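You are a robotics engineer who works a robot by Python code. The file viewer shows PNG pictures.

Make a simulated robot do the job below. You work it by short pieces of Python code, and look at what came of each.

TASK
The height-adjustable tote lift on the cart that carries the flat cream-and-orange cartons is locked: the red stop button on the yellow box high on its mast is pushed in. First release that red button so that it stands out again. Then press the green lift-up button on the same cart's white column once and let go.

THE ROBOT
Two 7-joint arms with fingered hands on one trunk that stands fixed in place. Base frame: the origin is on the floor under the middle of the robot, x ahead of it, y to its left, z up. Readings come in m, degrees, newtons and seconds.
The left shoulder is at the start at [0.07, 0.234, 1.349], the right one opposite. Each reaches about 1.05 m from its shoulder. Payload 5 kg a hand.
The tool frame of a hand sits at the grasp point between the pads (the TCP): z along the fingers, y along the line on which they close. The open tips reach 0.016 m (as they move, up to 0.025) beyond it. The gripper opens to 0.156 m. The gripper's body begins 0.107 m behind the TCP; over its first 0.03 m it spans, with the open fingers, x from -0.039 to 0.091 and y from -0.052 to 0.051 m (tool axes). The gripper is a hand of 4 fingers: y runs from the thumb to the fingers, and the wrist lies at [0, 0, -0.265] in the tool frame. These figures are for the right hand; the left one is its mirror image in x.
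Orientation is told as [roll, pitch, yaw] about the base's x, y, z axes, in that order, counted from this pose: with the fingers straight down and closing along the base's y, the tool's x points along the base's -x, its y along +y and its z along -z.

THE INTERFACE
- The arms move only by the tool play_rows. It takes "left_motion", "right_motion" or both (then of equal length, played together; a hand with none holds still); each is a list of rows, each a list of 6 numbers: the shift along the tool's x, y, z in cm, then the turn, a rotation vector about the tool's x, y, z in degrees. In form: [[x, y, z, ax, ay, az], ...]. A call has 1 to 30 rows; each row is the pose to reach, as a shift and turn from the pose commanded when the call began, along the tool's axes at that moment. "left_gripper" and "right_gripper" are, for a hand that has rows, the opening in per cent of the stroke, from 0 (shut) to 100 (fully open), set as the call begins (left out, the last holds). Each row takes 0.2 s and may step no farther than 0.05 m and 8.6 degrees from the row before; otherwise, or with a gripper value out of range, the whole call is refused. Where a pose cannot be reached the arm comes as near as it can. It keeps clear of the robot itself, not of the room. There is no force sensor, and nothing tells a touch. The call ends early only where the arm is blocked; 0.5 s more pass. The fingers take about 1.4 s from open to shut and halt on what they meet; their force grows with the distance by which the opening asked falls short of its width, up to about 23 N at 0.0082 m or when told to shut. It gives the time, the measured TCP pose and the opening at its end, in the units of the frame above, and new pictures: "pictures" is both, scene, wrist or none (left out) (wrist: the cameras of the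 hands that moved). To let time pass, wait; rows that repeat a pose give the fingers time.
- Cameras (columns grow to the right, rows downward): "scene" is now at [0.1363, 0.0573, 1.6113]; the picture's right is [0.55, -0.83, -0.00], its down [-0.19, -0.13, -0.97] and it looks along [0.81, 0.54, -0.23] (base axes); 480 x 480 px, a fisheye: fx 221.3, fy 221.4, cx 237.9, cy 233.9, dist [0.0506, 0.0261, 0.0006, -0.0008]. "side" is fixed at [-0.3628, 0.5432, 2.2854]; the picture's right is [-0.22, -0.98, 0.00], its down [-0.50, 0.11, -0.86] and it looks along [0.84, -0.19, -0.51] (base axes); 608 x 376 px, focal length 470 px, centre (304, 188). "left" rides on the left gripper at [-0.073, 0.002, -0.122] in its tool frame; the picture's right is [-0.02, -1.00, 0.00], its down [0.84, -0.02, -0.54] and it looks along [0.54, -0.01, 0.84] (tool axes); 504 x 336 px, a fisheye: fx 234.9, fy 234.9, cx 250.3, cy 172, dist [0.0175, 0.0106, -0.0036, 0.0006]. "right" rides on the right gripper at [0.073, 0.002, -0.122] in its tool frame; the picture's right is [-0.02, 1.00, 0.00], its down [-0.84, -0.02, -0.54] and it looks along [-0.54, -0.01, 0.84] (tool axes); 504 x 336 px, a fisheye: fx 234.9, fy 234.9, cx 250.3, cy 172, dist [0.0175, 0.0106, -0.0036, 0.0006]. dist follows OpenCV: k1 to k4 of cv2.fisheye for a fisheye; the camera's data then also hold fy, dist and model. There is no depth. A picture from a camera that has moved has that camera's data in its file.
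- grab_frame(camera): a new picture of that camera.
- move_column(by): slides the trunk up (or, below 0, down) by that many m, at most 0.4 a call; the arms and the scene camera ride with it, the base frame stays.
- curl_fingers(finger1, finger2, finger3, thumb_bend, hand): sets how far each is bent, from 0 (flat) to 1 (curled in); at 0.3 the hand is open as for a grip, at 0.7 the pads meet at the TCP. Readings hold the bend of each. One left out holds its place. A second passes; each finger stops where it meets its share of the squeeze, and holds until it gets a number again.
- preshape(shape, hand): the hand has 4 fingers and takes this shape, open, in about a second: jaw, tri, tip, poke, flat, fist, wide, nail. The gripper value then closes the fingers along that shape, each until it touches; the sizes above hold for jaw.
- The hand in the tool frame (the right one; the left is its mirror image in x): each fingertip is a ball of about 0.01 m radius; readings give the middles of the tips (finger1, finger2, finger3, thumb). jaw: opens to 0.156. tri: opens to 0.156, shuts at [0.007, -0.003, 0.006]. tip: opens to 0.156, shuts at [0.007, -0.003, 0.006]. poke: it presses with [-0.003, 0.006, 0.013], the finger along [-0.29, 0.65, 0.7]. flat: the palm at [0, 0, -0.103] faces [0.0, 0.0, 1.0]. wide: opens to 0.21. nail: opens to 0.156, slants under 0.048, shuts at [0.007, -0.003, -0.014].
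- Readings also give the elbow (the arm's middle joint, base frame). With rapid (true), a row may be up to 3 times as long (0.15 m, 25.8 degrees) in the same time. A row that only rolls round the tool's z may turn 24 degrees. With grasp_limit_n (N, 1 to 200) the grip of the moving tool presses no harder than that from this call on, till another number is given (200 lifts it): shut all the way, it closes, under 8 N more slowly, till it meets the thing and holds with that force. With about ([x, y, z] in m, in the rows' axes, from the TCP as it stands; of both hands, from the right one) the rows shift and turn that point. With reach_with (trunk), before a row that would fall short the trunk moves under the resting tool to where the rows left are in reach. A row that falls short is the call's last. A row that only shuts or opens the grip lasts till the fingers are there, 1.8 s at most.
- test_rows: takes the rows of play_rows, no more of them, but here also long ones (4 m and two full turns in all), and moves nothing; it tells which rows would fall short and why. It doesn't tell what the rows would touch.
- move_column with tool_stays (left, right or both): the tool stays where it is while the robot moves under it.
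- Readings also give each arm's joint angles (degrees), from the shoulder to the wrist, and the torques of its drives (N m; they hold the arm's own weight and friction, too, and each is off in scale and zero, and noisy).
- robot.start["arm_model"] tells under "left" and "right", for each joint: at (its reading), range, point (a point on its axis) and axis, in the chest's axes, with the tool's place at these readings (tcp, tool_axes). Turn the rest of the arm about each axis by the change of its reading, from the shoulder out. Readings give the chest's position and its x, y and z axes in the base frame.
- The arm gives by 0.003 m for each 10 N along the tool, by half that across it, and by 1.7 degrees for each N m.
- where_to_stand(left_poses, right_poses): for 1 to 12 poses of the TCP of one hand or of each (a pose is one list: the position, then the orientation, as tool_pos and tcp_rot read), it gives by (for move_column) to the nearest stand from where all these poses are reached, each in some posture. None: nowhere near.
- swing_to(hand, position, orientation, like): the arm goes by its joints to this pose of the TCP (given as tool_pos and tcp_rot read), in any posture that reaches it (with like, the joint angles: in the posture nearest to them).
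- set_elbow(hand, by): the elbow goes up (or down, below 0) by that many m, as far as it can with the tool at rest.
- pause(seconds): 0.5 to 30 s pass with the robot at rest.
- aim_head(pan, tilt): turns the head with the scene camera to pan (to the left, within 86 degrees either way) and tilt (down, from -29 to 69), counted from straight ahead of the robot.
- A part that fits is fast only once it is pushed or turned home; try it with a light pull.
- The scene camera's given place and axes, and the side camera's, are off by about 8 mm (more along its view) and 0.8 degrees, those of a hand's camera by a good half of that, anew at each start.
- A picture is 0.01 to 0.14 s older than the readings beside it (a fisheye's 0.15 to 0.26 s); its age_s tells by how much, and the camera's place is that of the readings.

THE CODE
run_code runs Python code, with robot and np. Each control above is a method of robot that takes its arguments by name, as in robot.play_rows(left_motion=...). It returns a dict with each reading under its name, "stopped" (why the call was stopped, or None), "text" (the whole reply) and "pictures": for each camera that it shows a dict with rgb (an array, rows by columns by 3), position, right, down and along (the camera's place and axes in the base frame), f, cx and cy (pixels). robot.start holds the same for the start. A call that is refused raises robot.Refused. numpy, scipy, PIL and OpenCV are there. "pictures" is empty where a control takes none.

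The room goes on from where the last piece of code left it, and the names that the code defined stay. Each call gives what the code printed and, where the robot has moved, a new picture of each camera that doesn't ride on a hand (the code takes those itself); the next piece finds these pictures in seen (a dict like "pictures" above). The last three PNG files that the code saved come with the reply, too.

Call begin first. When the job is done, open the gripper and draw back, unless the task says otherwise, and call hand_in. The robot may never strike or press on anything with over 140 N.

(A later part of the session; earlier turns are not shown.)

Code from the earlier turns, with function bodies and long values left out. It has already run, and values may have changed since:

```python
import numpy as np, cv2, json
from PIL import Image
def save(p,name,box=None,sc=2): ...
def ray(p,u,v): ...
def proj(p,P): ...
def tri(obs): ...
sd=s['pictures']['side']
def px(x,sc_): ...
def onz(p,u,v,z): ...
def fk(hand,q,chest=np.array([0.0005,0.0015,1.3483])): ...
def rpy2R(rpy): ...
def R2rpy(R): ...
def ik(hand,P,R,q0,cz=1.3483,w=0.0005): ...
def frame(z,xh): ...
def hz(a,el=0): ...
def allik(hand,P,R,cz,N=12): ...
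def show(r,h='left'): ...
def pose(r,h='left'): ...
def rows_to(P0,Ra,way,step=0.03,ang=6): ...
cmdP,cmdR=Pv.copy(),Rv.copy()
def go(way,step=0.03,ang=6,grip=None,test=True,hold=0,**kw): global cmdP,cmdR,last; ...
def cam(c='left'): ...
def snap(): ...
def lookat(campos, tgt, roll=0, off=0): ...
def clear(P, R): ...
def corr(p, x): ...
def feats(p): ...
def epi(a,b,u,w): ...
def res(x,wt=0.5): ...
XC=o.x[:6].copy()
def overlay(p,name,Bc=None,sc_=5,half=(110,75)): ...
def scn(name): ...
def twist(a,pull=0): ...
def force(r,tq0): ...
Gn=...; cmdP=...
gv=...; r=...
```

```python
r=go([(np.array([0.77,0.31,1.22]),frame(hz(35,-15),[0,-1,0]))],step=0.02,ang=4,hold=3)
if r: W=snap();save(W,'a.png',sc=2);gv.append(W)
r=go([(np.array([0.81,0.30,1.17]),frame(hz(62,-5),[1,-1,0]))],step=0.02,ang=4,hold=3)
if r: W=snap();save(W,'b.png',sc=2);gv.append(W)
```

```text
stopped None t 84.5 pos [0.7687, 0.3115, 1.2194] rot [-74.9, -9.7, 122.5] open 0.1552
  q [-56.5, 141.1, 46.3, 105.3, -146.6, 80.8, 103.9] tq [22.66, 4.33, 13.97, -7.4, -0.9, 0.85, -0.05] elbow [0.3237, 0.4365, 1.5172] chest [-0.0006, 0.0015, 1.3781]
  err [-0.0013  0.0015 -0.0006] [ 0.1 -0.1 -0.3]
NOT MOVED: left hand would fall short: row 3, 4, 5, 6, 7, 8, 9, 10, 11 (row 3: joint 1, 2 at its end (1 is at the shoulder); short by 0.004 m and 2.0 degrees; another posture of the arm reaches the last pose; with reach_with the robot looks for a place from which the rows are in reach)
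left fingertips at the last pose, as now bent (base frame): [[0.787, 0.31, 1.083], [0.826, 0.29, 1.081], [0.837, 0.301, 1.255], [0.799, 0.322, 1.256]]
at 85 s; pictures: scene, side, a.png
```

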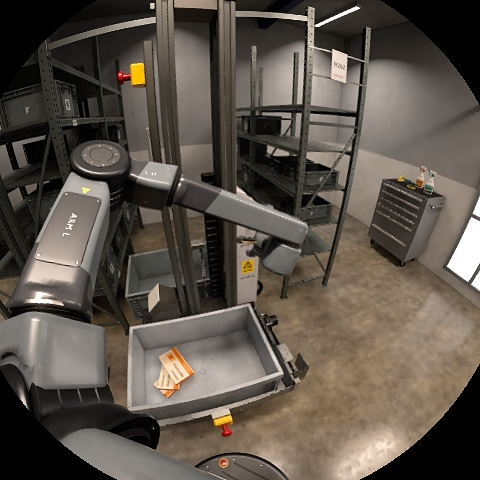

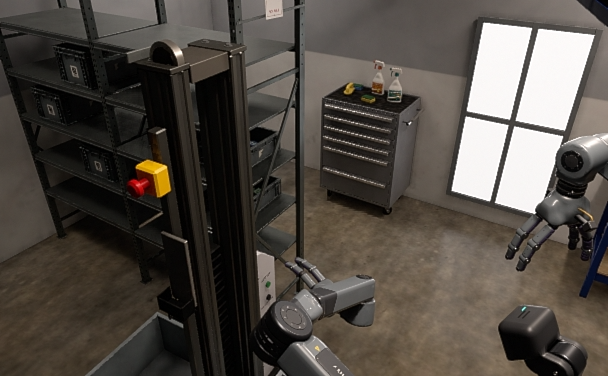

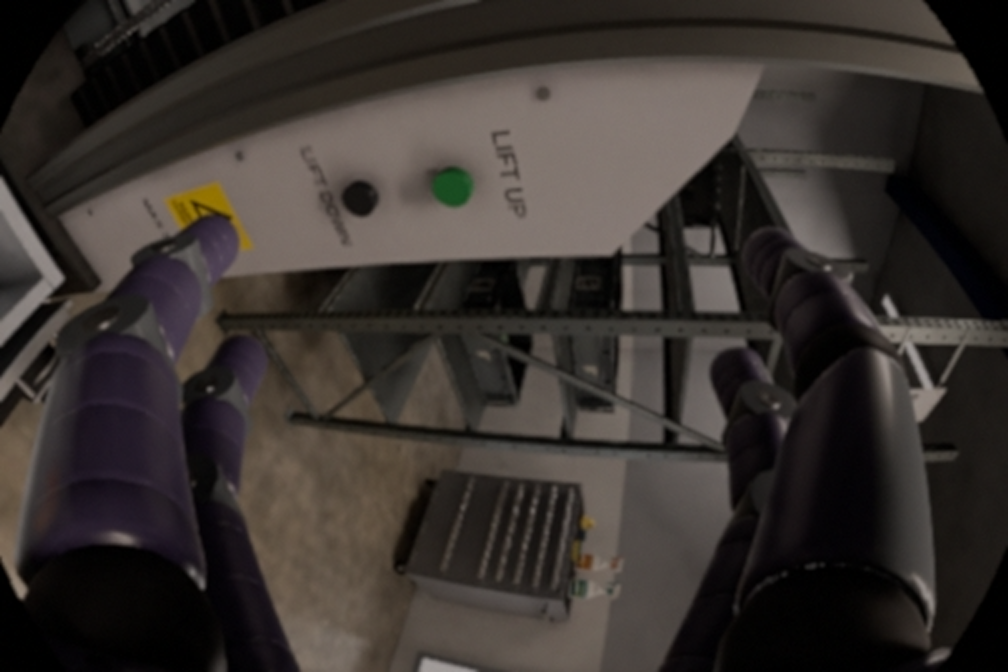

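```python
r=robot.set_elbow(hand='left',by=-0.25);last=r;show(r)
r=go([(np.array([0.81,0.30,1.17]),frame(hz(58,-5),[1,-1,0]))],step=0.02,ang=4,hold=3)
if r: W=snap();save(W,'b.png',sc=2);gv.append(W)
```

```text
stopped None t 85.6 pos [0.7683, 0.3124, 1.2206] rot [-74.8, -9.7, 122.6] open 0.1552
  q [-65.7, 134.0, 58.4, 106.3, -153.3, 84.6, 96.4] tq [22.4, 3.96, 16.14, -4.9, -1.05, 0.49, 0.04] elbow [0.3184, 0.4689, 1.4669] chest [0.0002, -0.0007, 1.3774]
NOT MOVED: left hand would fall short: row 3, 4, 5, 6, 7, 8, 9, 10 (row 3: joint 1, 2 at its end (1 is at the shoulder); short by 0.006 m and 2.0 degrees; another posture of the arm reaches the last pose; with reach_with the robot looks for a place from which the rows are in reach)
left fingertips at the last pose, as now bent (base frame): [[0.789, 0.312, 1.083], [0.826, 0.288, 1.081], [0.837, 0.299, 1.256], [0.8, 0.323, 1.256]]
at 86 s; pictures: scene, side
```

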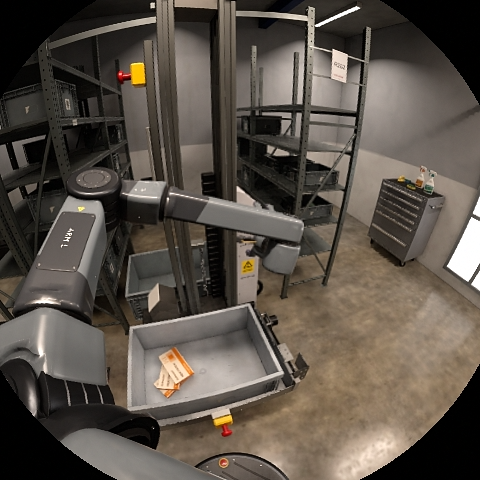

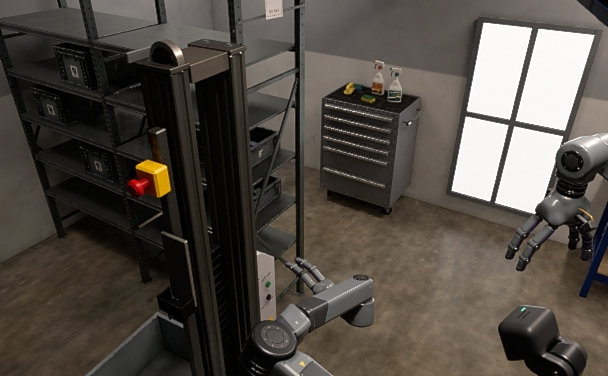

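```python
r=go([(np.array([0.66,0.36,1.33]),frame(hz(10,-10),[0,-1,0]))],step=0.02,ang=4,hold=1)
if r:
    r=robot.set_elbow(hand='left',by=-0.2);last=r;show(r)
    way=[(np.array([0.77,0.31,1.22]),frame(hz(35,-15),[0,-1,0])),(np.array([0.81,0.30,1.17]),frame(hz(55,-10),[1,-1,0]))]
    print(robot.test_rows(left_motion=rows_to(cmdP,cmdR,way,0.025,5))['text'])
```

```text
stopped None t 88.1 pos [0.6604, 0.3602, 1.3292] rot [-80.0, -1.6, 99.9] open 0.1552
  q [-29.1, 80.9, 40.5, 135.4, -155.4, 55.5, 64.3] tq [10.1, 19.42, 15.26, 0.35, -0.73, -0.6, -0.01] elbow [0.0741, 0.5848, 1.3349] chest [0.002, -0.0009, 1.3783]
  err [ 0.0004  0.0002 -0.0008] [-0.  -0.2 -0.2]
stopped None t 90.2 pos [0.6604, 0.3595, 1.329] rot [-79.9, -1.9, 99.9] open 0.1552
  q [-1.8, 46.3, 21.0, 135.7, -157.7, 61.5, 29.7] tq [10.63, 18.36, 10.82, 7.77, -0.19, -1.67, -0.02] elbow [0.0931, 0.4962, 1.1429] chest [-0.0008, -0.0005, 1.3788]
every row is in reach
left fingertips at the last pose, as now bent (base frame): [[0.784, 0.307, 1.084], [0.82, 0.282, 1.082], [0.842, 0.304, 1.254], [0.806, 0.329, 1.255]]
at 90 s; pictures: scene, side
```

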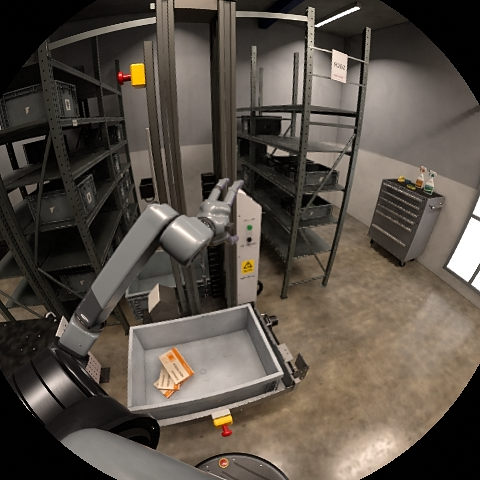

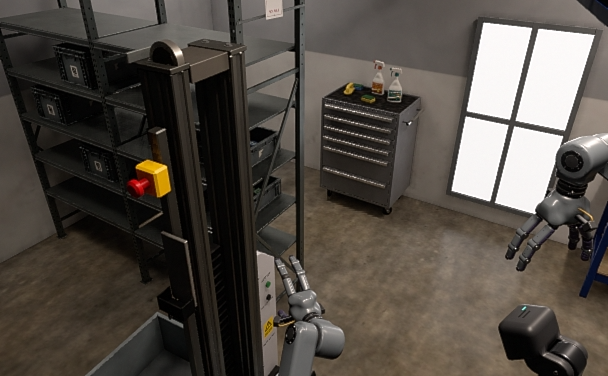

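```python
r=go(way,step=0.022,ang=4,hold=3)
if r: W=snap();save(W,'b.png',sc=2);gv.append(W)
def green(p,Pg,rad=25):
    q=corr(p,XC) if 'P' in p else p
    u=proj(q,Pg);im=p['rgb'].astype(float);yy,xx=np.mgrid[:im.shape[0],:im.shape[1]]
    g=im[...,1]-im[...,0];m=(np.hypot(xx-u[0],yy-u[1])<rad)&(g>0)
    w=np.clip(g,0,15)*m
    return q,(w*xx).sum()/w.sum(),(w*yy).sum()/w.sum(),w.sum()/15
obs=[green(p,Gn) for p in gv];print([o[1:] for o in obs]);print(tri([o[:3] for o in obs]))
```

```text
stopped None t 95.4 pos [0.8095, 0.301, 1.1677] rot [-79.8, -1.6, 145.0] open 0.1552
  q [92.3, 28.8, -106.5, 79.3, -161.3, 101.5, 105.8] tq [27.64, 0.97, 15.19, -2.31, -1.01, 0.47, -0.01] elbow [0.3937, 0.3768, 1.3865] chest [-0.0008, -0.0004, 1.3788]
  err [-0.0005  0.001  -0.0023] [-0.2 -0.3 -0.2]
[(np.float64(166.26206563706563), np.float64(89.00675675675676), np.float64(138.13333333333333)), (np.float64(226.09463842778095), np.float64(93.18488838008014), np.float64(349.4)), (np.float64(261.9214900563966), np.float64(101.10284951024043), np.float64(449.2))]
(array([0.8626, 0.39  , 1.1621]), [0.0011, 0.0006, 0.0006])
at 95 s; pictures: scene, side, b.png
```

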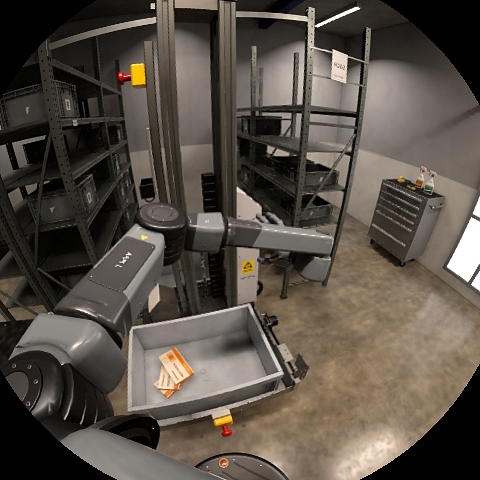

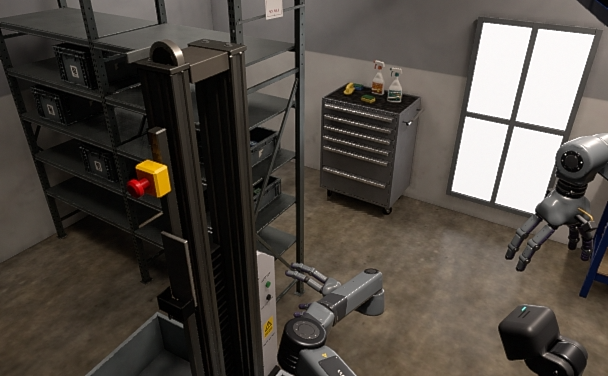

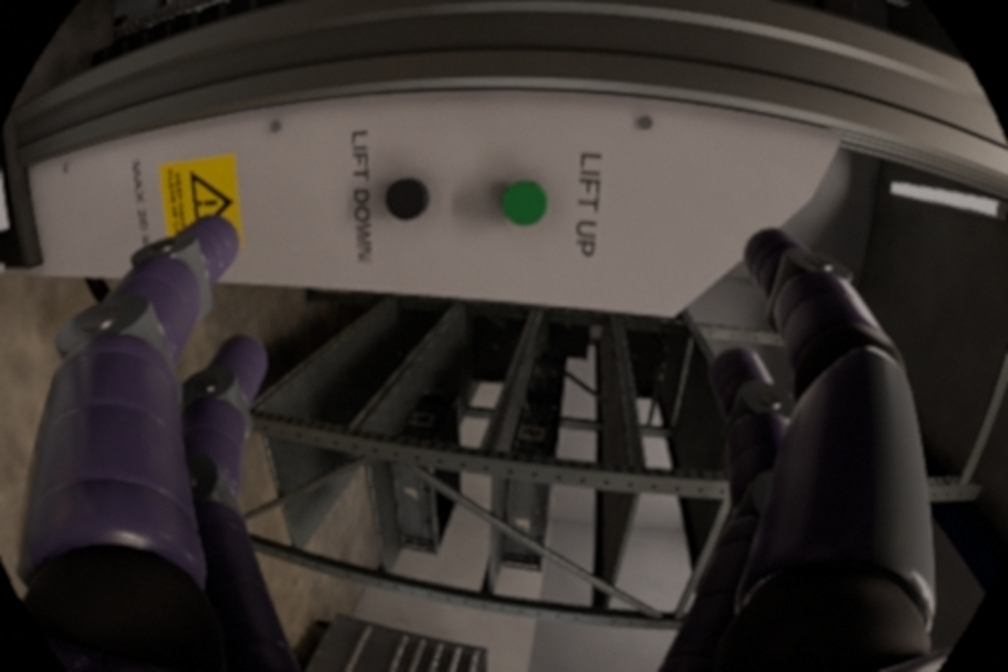

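```python
Gn=np.array([0.8626,0.39,1.1621])
r=go([(np.array([0.815,0.33,1.265]),frame(hz(50,-42),[1,-1,0]))],step=0.02,ang=4,hold=3)
if r: W=snap();save(W,'b.png',sc=2);gv.append(W)
obs=[green(p,Gn) for p in gv];print([np.round(o[1:],1) for o in obs]);print(tri([o[:3] for o in obs]))
crops=[]
for o,p in zip(obs,gv):
    u,v=int(round(o[1])),int(round(o[2]));print(u-25,v-25)
    c=p['rgb'][v-25:v+25,u-25:u+25];crops.append(cv2.resize((255*(c/255.)**.7).astype(np.uint8),None,fx=10,fy=10,interpolation=cv2.INTER_CUBIC))
Image.fromarray(np.vstack([np.hstack(crops[:2]),np.hstack(crops[2:4])])).save('a.png')
```

```text
stopped None t 97.8 pos [0.8139, 0.3313, 1.2644] rot [-48.0, -2.6, 138.1] open 0.1552
  q [105.5, 40.2, -98.5, 75.9, -126.8, 89.8, 80.4] tq [26.64, -3.0, 16.19, -3.07, -0.46, 0.01, 0.04] elbow [0.3504, 0.434, 1.4517] chest [-0.0004, -0.0013, 1.3809]
  err [-0.0011  0.0013 -0.0006] [ 0.  -0.3 -0.1]
[array([166.3,  89. , 138.1]), array([226.1,  93.2, 349.4]), array([261.9, 101.1, 449.2]), array([225.5, 102.1, 331.5])]
(array([0.863 , 0.3899, 1.162 ]), [0.0012, 0.0007, 0.0005, 0.0006])
141 64
201 68
237 76
201 77
at 98 s; pictures: scene, side, b.png, a.png
```

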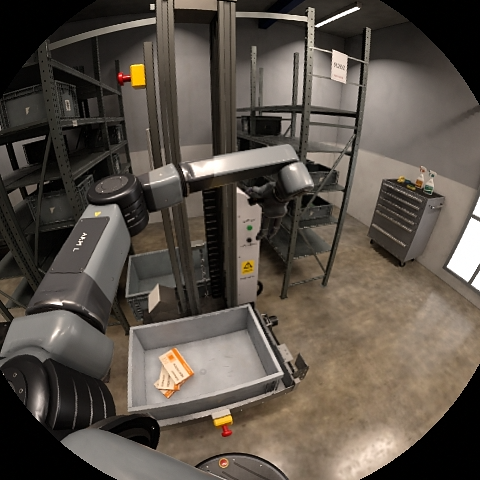

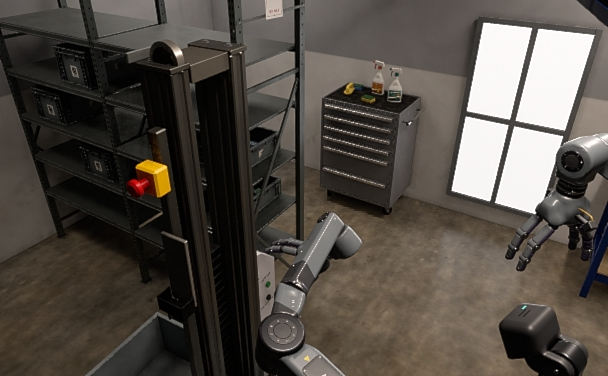

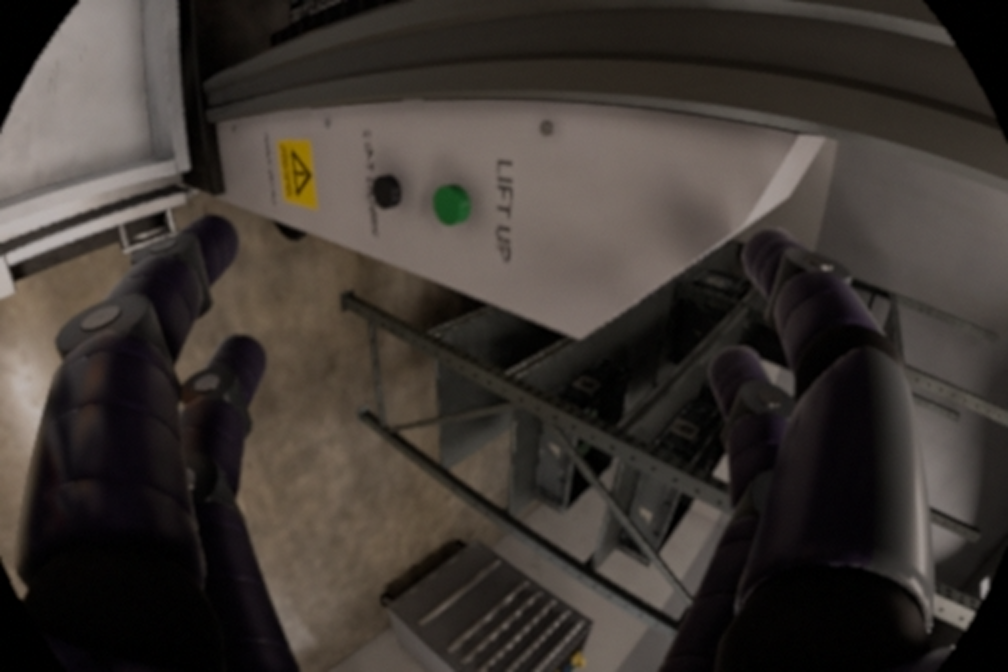

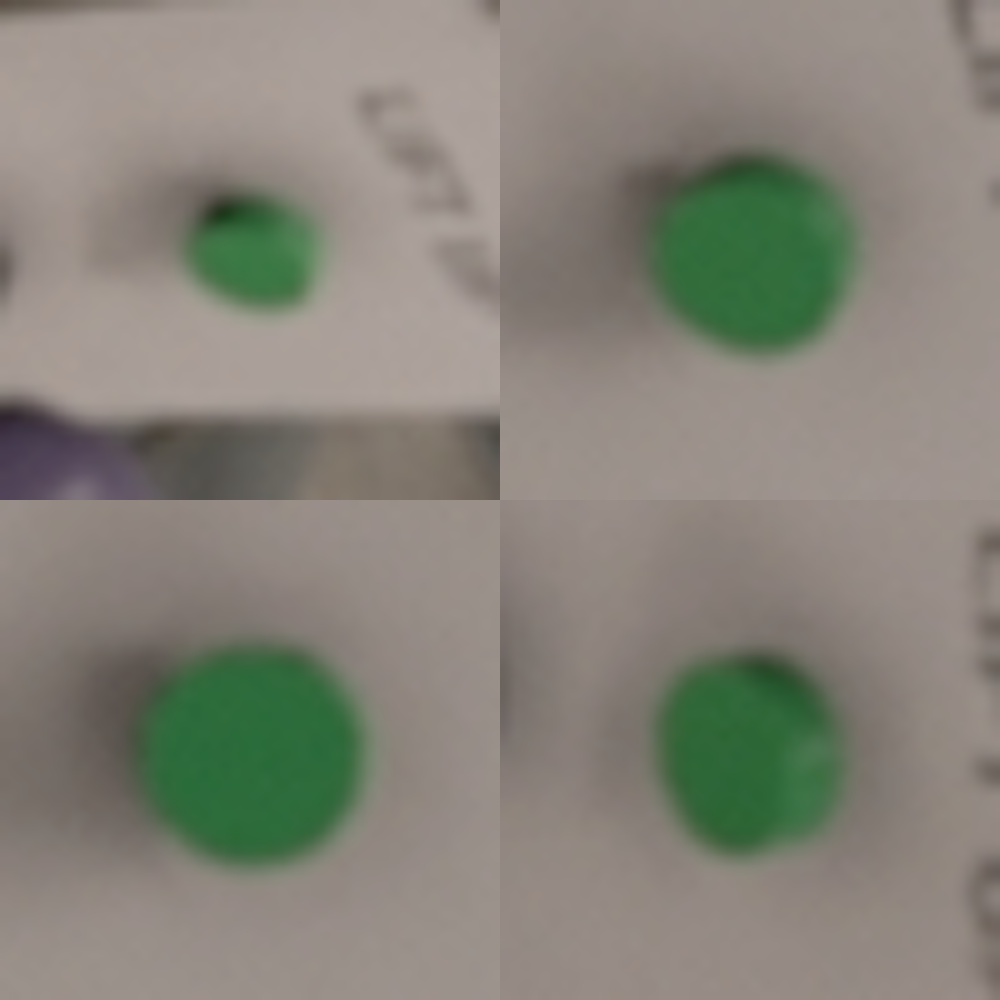

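```python
Gn=np.array([0.863,0.3899,1.162]);U=hz(45.3);Wd=hz(-44.7)
for nm,pts in [('screw',[(381,128),(542,93),(644,122),(546,128)]),('corner',[(452,207),(612,254),(678,317),(580,339)]),('black',[(271,181),(360,199),(407,198),(386,191)]),('screw2',[(176,152),(239,156),(275,126),(327,123)])]:
    P,e=tri([(corr(p,XC),px(a,2),px(b,2)) for p,(a,b) in zip(gv,pts)]);print(nm,P,e,'depth',round((P-Gn)@U,4),'right',round((P-Gn)@Wd,4))
Rp=frame(hz(50,-3),[1,-1,0])
r=go([(Gn-U*0.10+np.array([0,0,0.01]),Rp)],step=0.02,ang=4,hold=1)
if r:
    r=robot.preshape(shape='poke',hand='left');r=robot.pause(seconds=1.0);last=r;show(r);print(r['left_fingertips'])
    def tipw(r):
        P,R=pose(r);return P+R@np.array(r['left_fingertips'][3])
    def rel(r): d=tipw(r)-Gn;return np.array([d@U,d@Wd,d[2]])*1000
    tl=np.array(r['left_fingertips'][3])
    print(robot.test_rows(left_motion=rows_to(cmdP,cmdR,[(Gn-Rp@tl,Rp)],0.01))['text'])
    r=go([(Gn-U*0.06-Rp@tl,Rp)],step=0.015,hold=2);print(rel(r))
    W=snap();save(W,'b.png',sc=2)
```

```text
screw [0.8362 0.4253 1.2166] [0.0023, 0.0011, 0.001, 0.0008] depth 0.0063 right -0.0439
corner [0.9091 0.3601 1.2446] [0.0029, 0.0004, 0.002, 0.0026] depth 0.0112 right 0.0537
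black [0.8628 0.3901 1.1017] [0.0016, 0.0008, 0.0008, 0.0007] depth -0.0 right -0.0002
screw2 [0.8365 0.4249 1.0163] [0.0017, 0.0003, 0.0012, 0.0007] depth 0.0063 right -0.0435
stopped None t 100.5 pos [0.792, 0.3205, 1.1723] rot [-87.2, -0.3, 140.1] open 0.1552
  q [103.2, 28.0, -125.3, 86.7, -157.2, 98.8, 118.1] tq [25.7, 0.23, 14.05, -6.16, -0.92, 0.85, -0.02] elbow [0.3899, 0.3741, 1.4357] chest [-0.0003, -0.0012, 1.3779]
  err [-0.0007  0.0017  0.0003] [ 0.2 -0.1  0. ]
stopped None t 103.1 pos [0.7923, 0.3205, 1.1718] rot [-87.1, -0.4, 140.1] open 0.0001
  q [103.1, 28.1, -125.2, 86.7, -157.2, 98.8, 118.1] tq [26.2, -0.9, 13.61, -5.81, -0.99, 0.91, -0.02] elbow [0.3868, 0.3785, 1.4292] chest [-0.0, -0.0013, 1.378]
[[-0.0223, 0.0137, -0.0395], [0.0214, 0.0134, -0.0393], [0.0215, -0.0131, -0.0401], [0.0, 0.0002, 0.0076]]
every row is in reach
left fingertips at the last pose, as now bent (base frame): [[0.815, 0.368, 1.151], [0.848, 0.339, 1.152], [0.849, 0.34, 1.177], [0.862, 0.39, 1.162]]
stopped None t 104.1 pos [0.8162, 0.3429, 1.1621] rot [-87.1, -0.4, 140.1] open 0.0001
  q [101.5, 28.3, -125.4, 82.0, -158.5, 94.7, 117.5] tq [26.8, -0.28, 13.39, -6.58, -1.13, 0.81, -0.04] elbow [0.3889, 0.3764, 1.4232] chest [-0.0001, -0.0013, 1.378]
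  err [ 0.0003  0.0015 -0.0005] [ 0.1 -0.1  0.1]
[-58.7732  -0.8442  -0.4842]
at 104 s; pictures: scene, side, b.png
```

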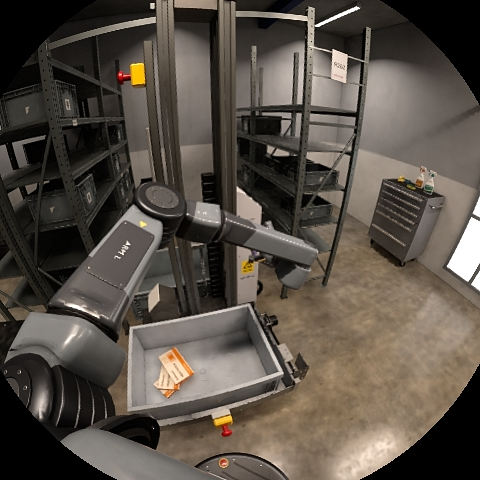

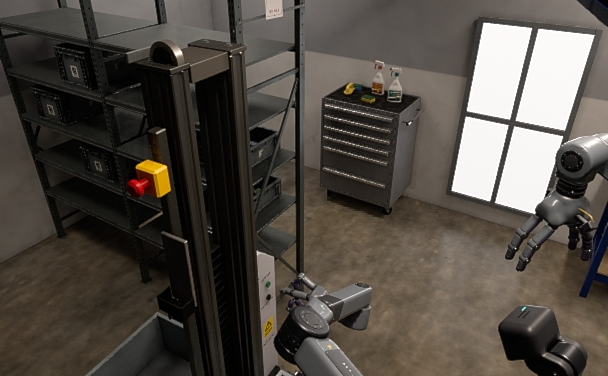

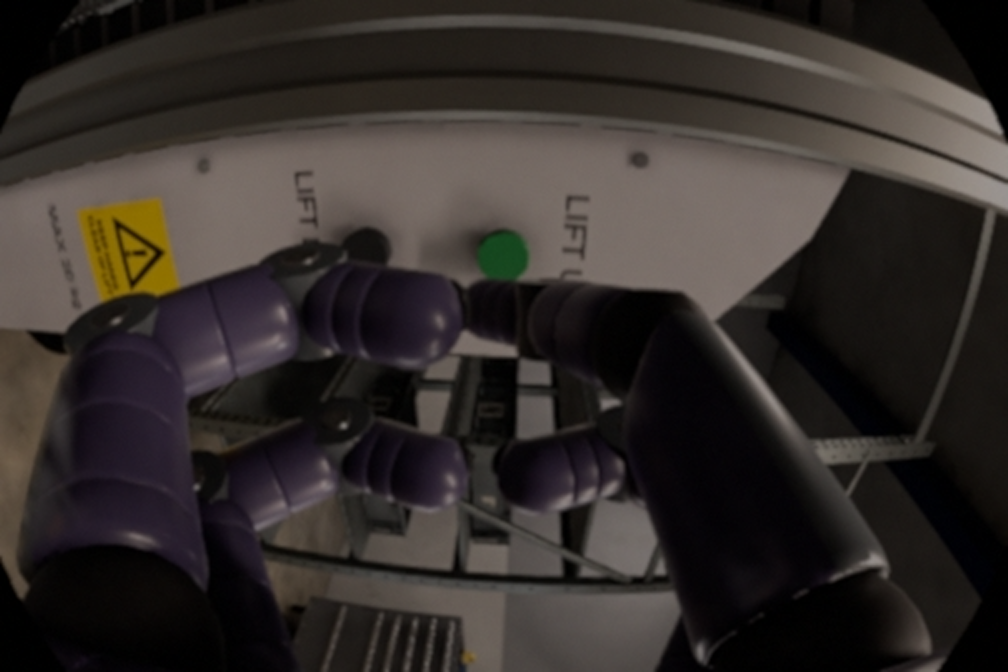

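```python
def at(d): return (Gn+U*d-Rp@tl,Rp)
r=go([at(-0.022)],step=0.008,hold=3);print(rel(r),r['left_fingertips'])
W=snap();Wpre=W
def ov2(p,name):
    q=corr(p,XC);sc_=6;im=cv2.resize((255*(p['rgb']/255.)**.6).astype(np.uint8),None,fx=sc_,fy=sc_,interpolation=cv2.INTER_CUBIC)
    for a in np.linspace(0,2*np.pi,30):
        u=proj(q,Gn-U*.004+0.0105*(np.cos(a)*Wd+np.sin(a)*np.array([0,0,1])));cv2.circle(im,(int((u[0]+.5)*sc_),int((u[1]+.5)*sc_)),1,(255,255,0),-1)
    u=proj(q,p['P']+p['R']@p['tips'][3]);cv2.drawMarker(im,(int((u[0]+.5)*sc_),int((u[1]+.5)*sc_)),(0,255,255))
    Image.fromarray(im[90*sc_:210*sc_,160*sc_:340*sc_]).save(name)
ov2(W,'a.png')
SDpre=cam('side');save(SDpre,'b.png',(235,250,335,340),9)
SCpre=cam('scene')
```

```text
stopped None t 106.0 pos [0.8411, 0.3704, 1.1629] rot [-87.1, -0.4, 140.1] open 0.0001
  q [100.4, 28.6, -125.2, 76.9, -159.4, 90.0, 116.3] tq [27.86, 0.06, 12.41, -5.89, -1.21, 0.79, 0.03] elbow [0.391, 0.3768, 1.4195] chest [0.0001, -0.0012, 1.378]
  err [-0.0016  0.0019  0.0003] [ 0.1 -0.1  0.1]
[-21.7117  -2.4887   0.3158] [[-0.0223, 0.0137, -0.0395], [0.0214, 0.0134, -0.0393], [0.0215, -0.0131, -0.0401], [0.0, 0.0002, 0.0076]]
at 106 s; pictures: scene, side, a.png, b.png
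```

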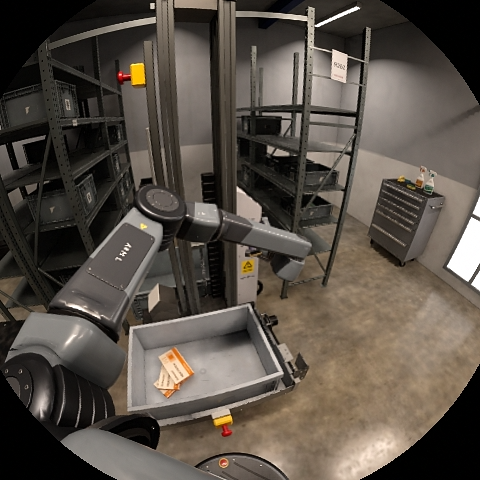

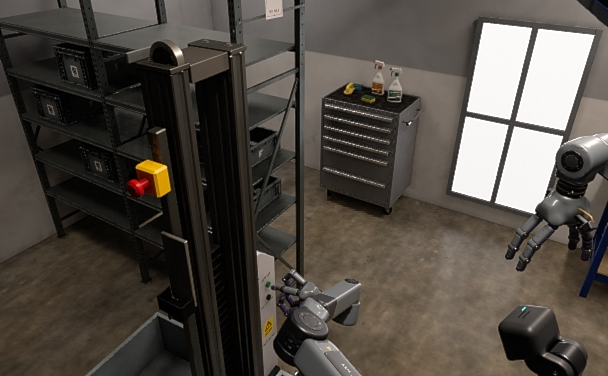

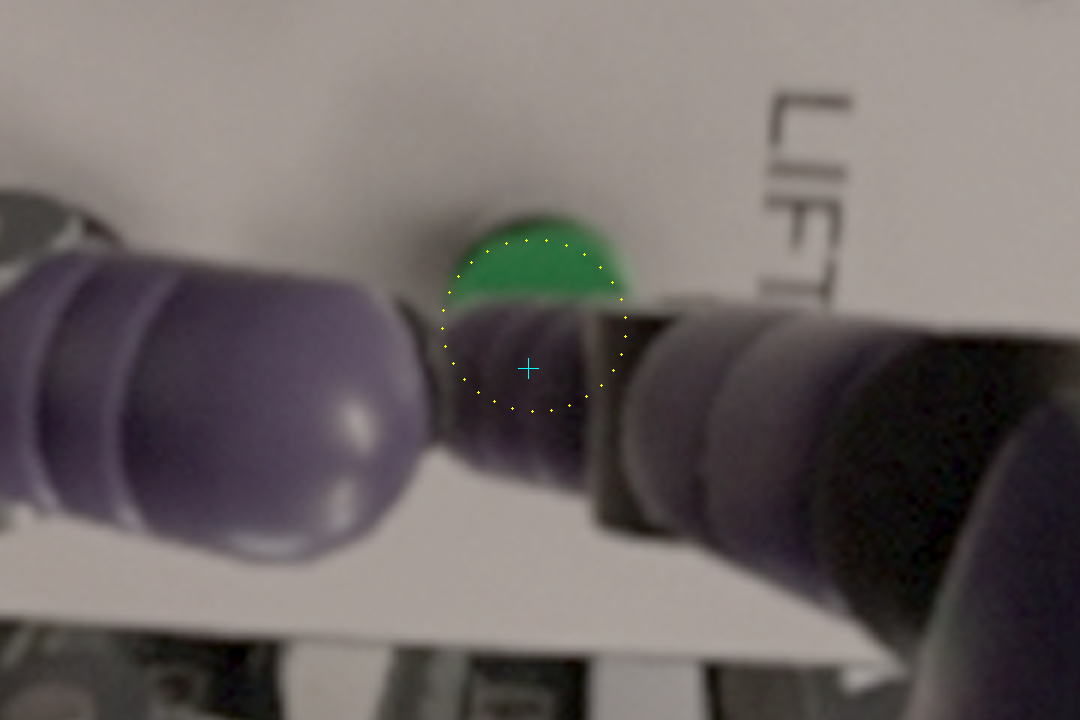

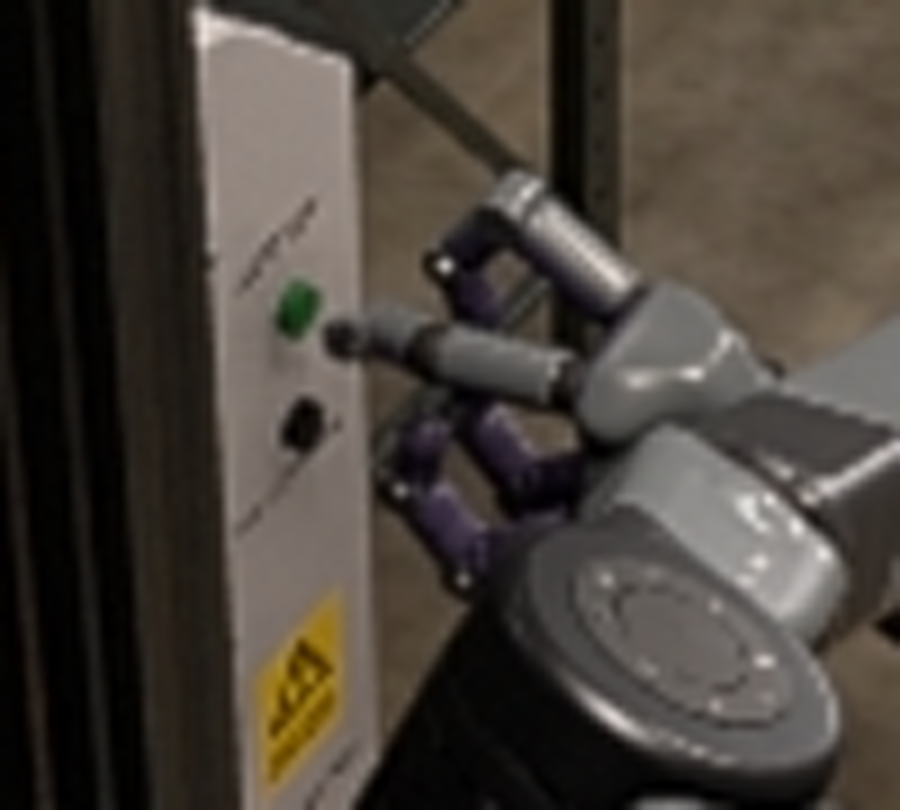

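```python
def at(d): return (Gn+U*d+Wd*0.0015-Rp@tl,Rp)
tq1=np.array(last['left_joint torques']);log=[]
r=go([at(-0.006)],step=0.005,test=False,pictures='both');log.append((-6,rel(r),r['left_fingertips'][3],force(r,tq1),r['clock']));pp=r['pictures']
if -6-rel(r)[0]<3.0 and r['stopped'] is None:
    r=go([at(-0.003)],step=0.005,test=False,pictures='both');log.append((-3,rel(r),r['left_fingertips'][3],force(r,tq1),r['clock']));pp=r['pictures']
rp=r
r=go([at(-0.07)],step=0.025,test=False,pictures='both');log.append((-70,rel(r),r['left_fingertips'][3],force(r,tq1),r['clock']))
for l in log: print(l)
Wp=pp['left'];Wp['P'],Wp['R']=pose(rp);Wp['tips']=np.array(rp['left_fingertips']);ov2(Wp,'a.png')
save(np.hstack([SDpre['rgb'][260:320,245:305],pp['side']['rgb'][260:320,245:305],r['pictures']['side']['rgb'][260:320,245:305]]),'b.png',sc=8)
save(np.hstack([SCpre['rgb'][180:460,100:330],pp['scene']['rgb'][180:460,100:330],r['pictures']['scene']['rgb'][180:460,100:330]]),'c.png',sc=2.2)
```

```text
stopped None t 107.1 pos [0.8522, 0.3777, 1.1644] rot [-87.2, -0.2, 140.0] open 0.0001
  q [99.8, 28.4, -124.9, 74.4, -159.7, 88.1, 115.7] tq [27.52, 1.58, 11.91, -9.31, -1.39, 0.45, -0.03] elbow [0.3912, 0.3789, 1.4139] chest [0.0001, -0.0003, 1.3776]
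  err [-0.0028 -0.0011  0.0018] [ 0.2 -0.  -0.1]
stopped None t 108.5 pos [0.8098, 0.3341, 1.161] rot [-87.1, -0.3, 140.1] open 0.0001
  q [101.1, 28.2, -124.5, 83.3, -158.8, 96.2, 117.5] tq [26.26, -0.78, 13.55, -5.41, -1.0, 1.01, 0.01] elbow [0.391, 0.376, 1.4227] chest [0.002, -0.0004, 1.3768]
  err [-0.0002  0.0008 -0.0016] [ 0.1 -0.1  0. ]
(-6, array([-10.4914,   1.1273,   1.0155]), [0.0007, 0.0011, 0.0058], array([ 4.9142,  4.5532, -1.5895]), 107.1)
(-70, array([-69.6805,   1.5117,  -1.7775]), [0.0007, 0.0004, 0.0074], array([-2.2906, -1.5933,  0.3693]), 108.5)
Traceback (most recent call last):
  File "code33", line 11, in <module>
    save(np.hstack([SDpre['rgb'][260:320,245:305],pp['side']['rgb'][260:320,245:305],r['pictures']['side']['rgb'][260:320,245:305]]),'b.png',sc=8)
                                                  ~~^^^^^^^^
KeyError: 'side'
at 109 s; pictures: scene, side, a.png
```

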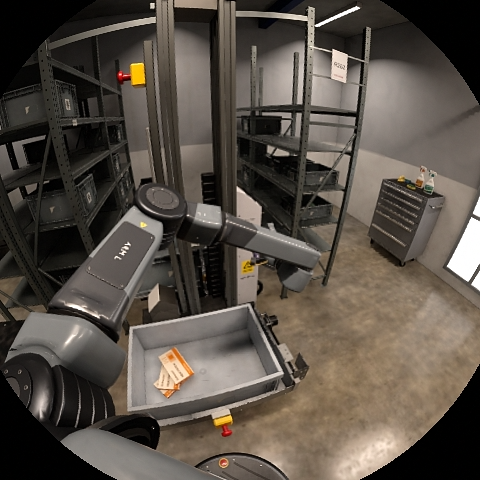

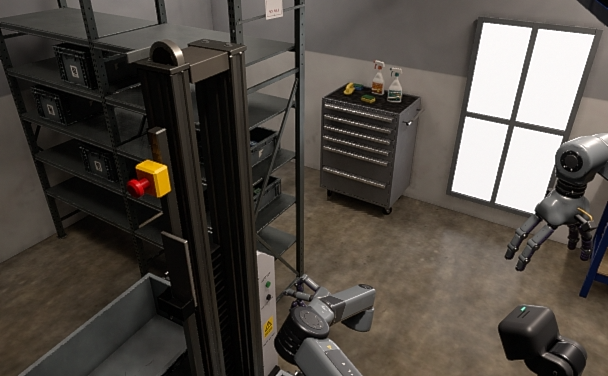

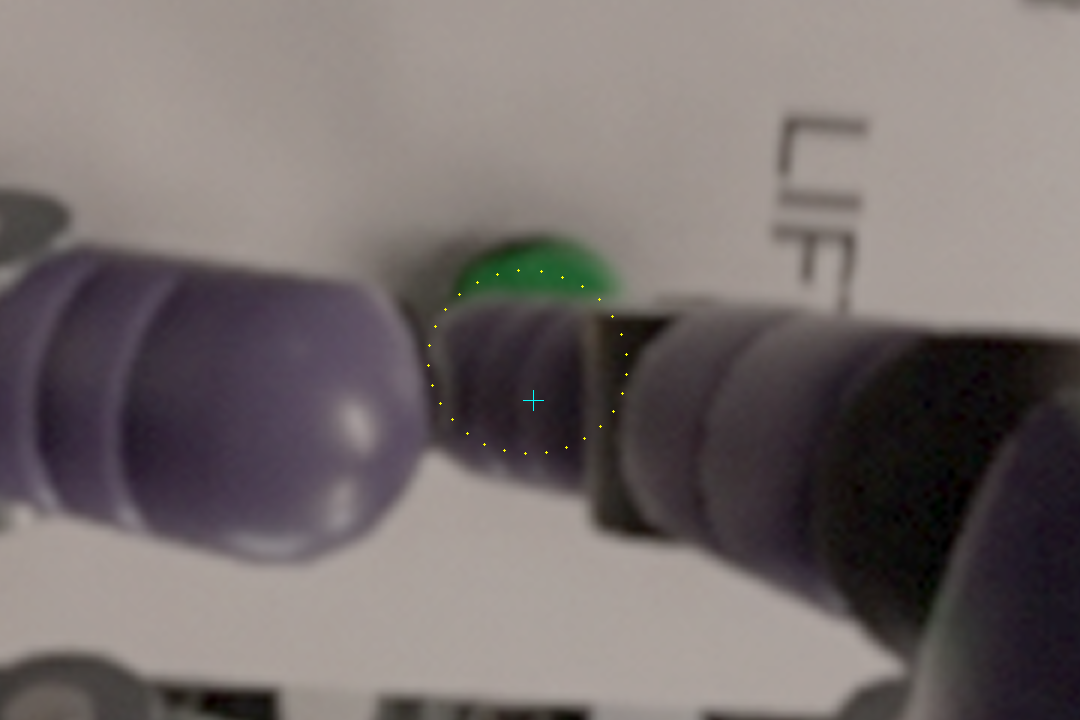

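```python
SDa=seen['side']
r=go([(np.array([0.72,0.26,1.24]),frame(hz(42,-15),[1,-1,0])),(np.array([0.64,0.20,1.30]),frame(hz(25,-30),[0,-1,0]))],step=0.02,ang=4,hold=1)
if r:
    r=robot.preshape(shape='jaw',hand='left');last=r
    SDb=cam('side')
    r=robot.pause(seconds=3);last=r;show(r)
    SDc=cam('side');SCc=cam('scene')
    save(np.hstack([x['rgb'][130:376,40:300] for x in (sd,SDa,SDb,SDc)]),'a.png',sc=1.6)
    save(np.hstack([x['rgb'][150:215,115:185] for x in (sd,SDc)]),'b.png',sc=8)
    save(SCc,'c.png',sc=2.5)
```

```text
stopped None t 113.4 pos [0.6412, 0.198, 1.298] rot [-59.4, -11.3, 108.4] open 0.0001
  q [127.2, 50.9, -112.0, 123.6, -126.8, 89.0, 82.9] tq [17.58, -4.39, 14.64, -7.93, -0.79, 0.14, -0.01] elbow [0.2724, 0.4853, 1.5161] chest [0.0004, 0.0003, 1.3785]
  err [ 0.0012 -0.002  -0.002 ] [ 0.1 -0.  -0.1]
stopped None t 117.3 pos [0.6409, 0.1982, 1.2981] rot [-59.4, -11.3, 108.4] open 0.1552
  q [127.2, 50.9, -112.0, 123.6, -126.9, 89.0, 82.9] tq [17.52, -4.31, 14.6, -7.61, -0.71, 0.22, -0.02] elbow [0.2724, 0.4853, 1.5161] chest [-0.0002, -0.0002, 1.3788]
at 117 s; pictures: scene, side, a.png, b.png, c.png
```

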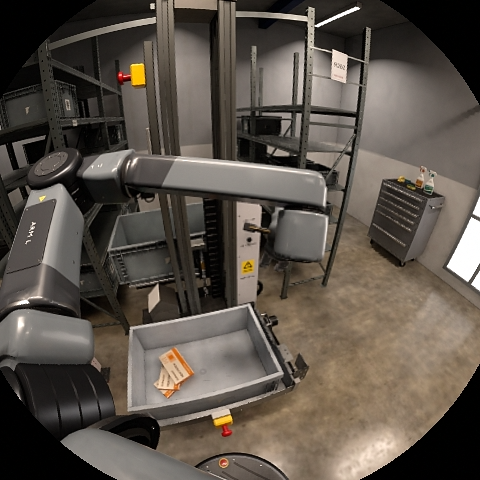

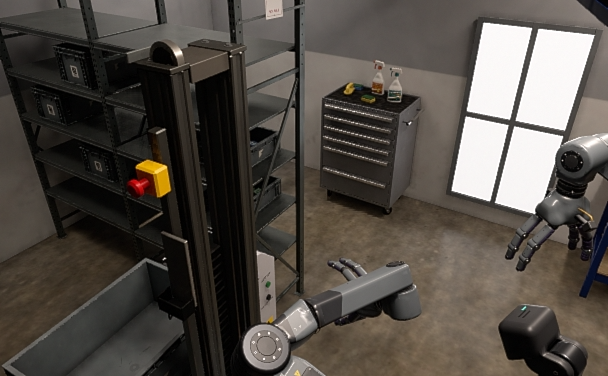

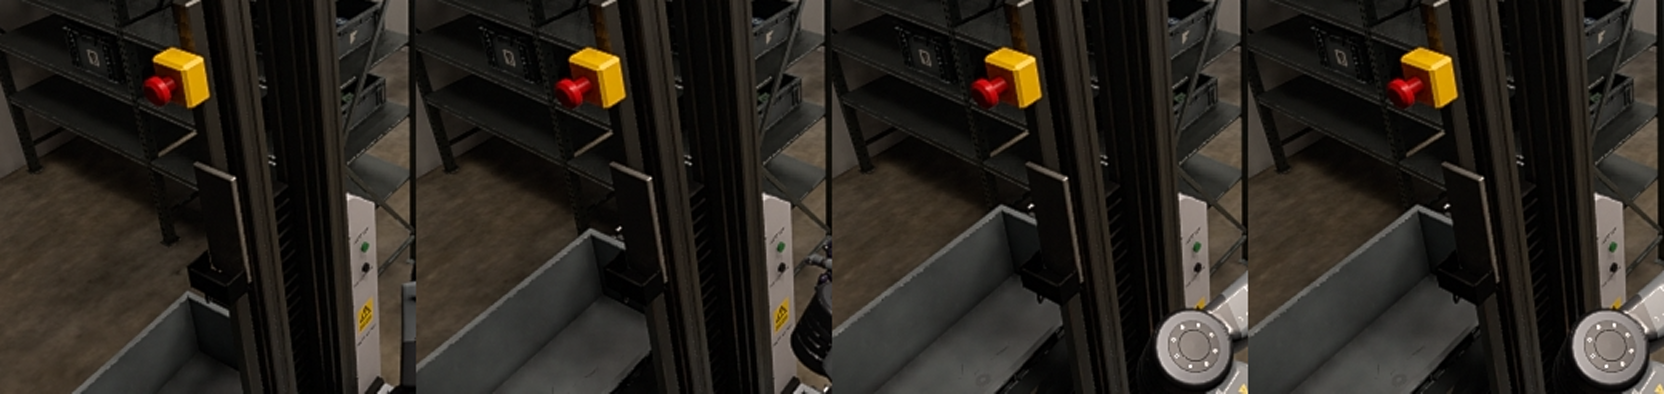

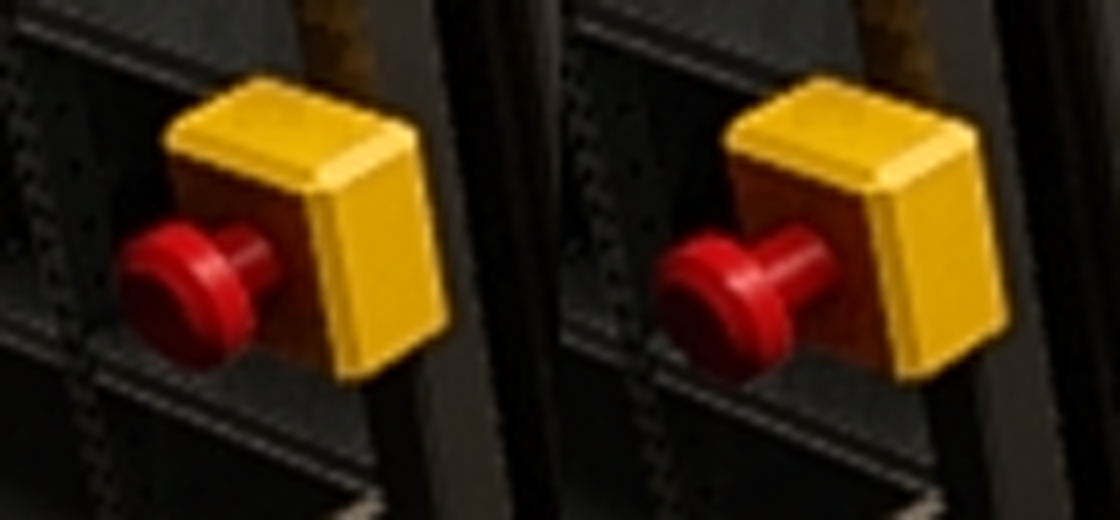

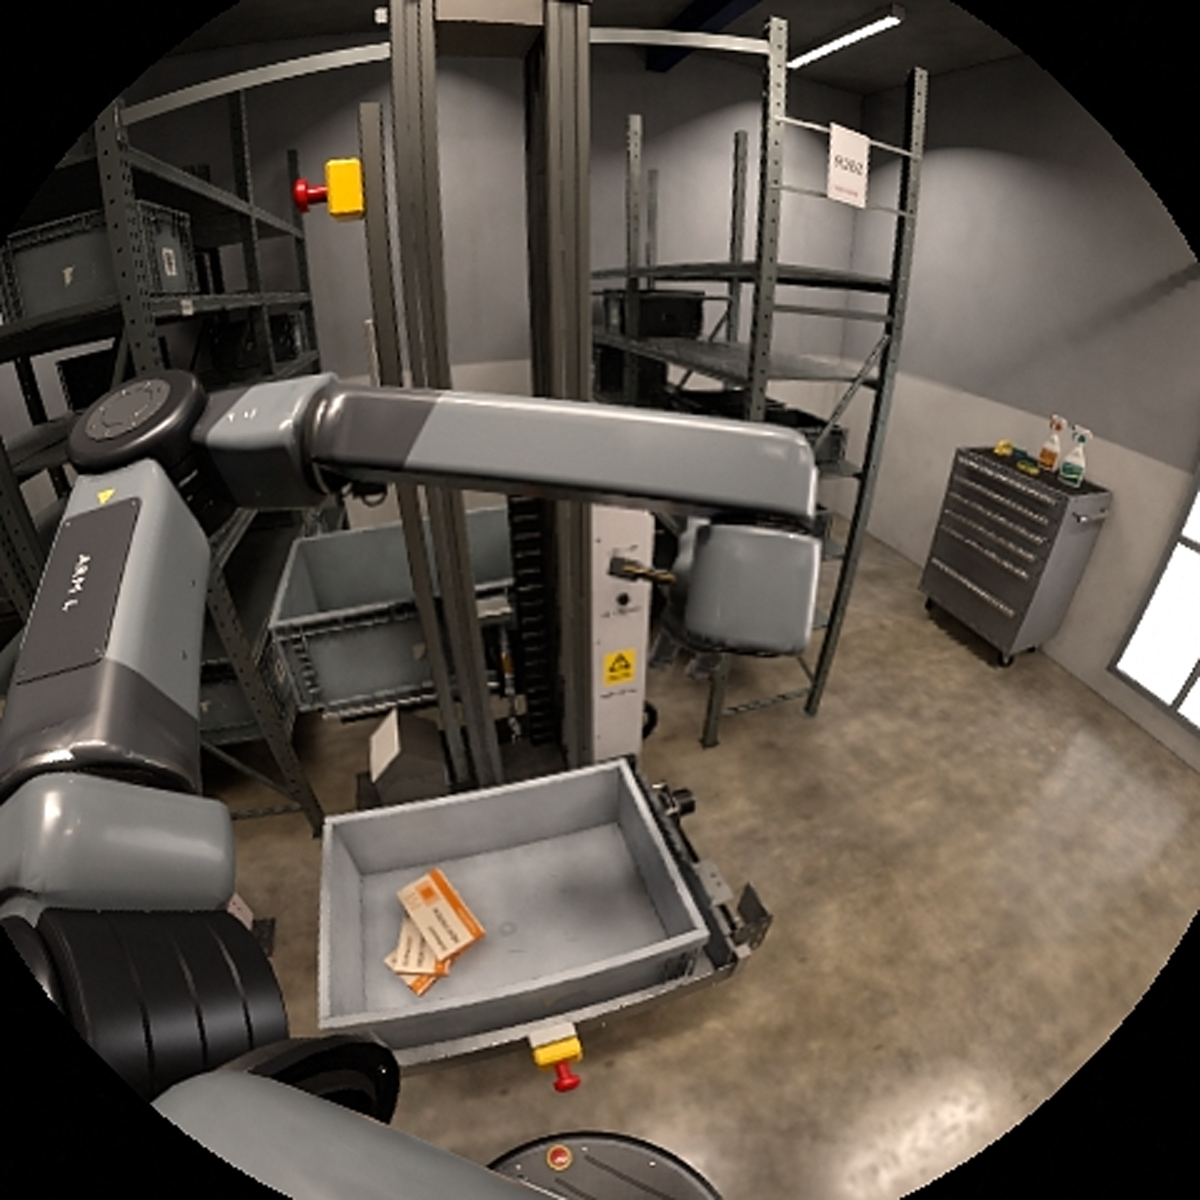

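Request:
hand_in()

```text
Handed in.
```

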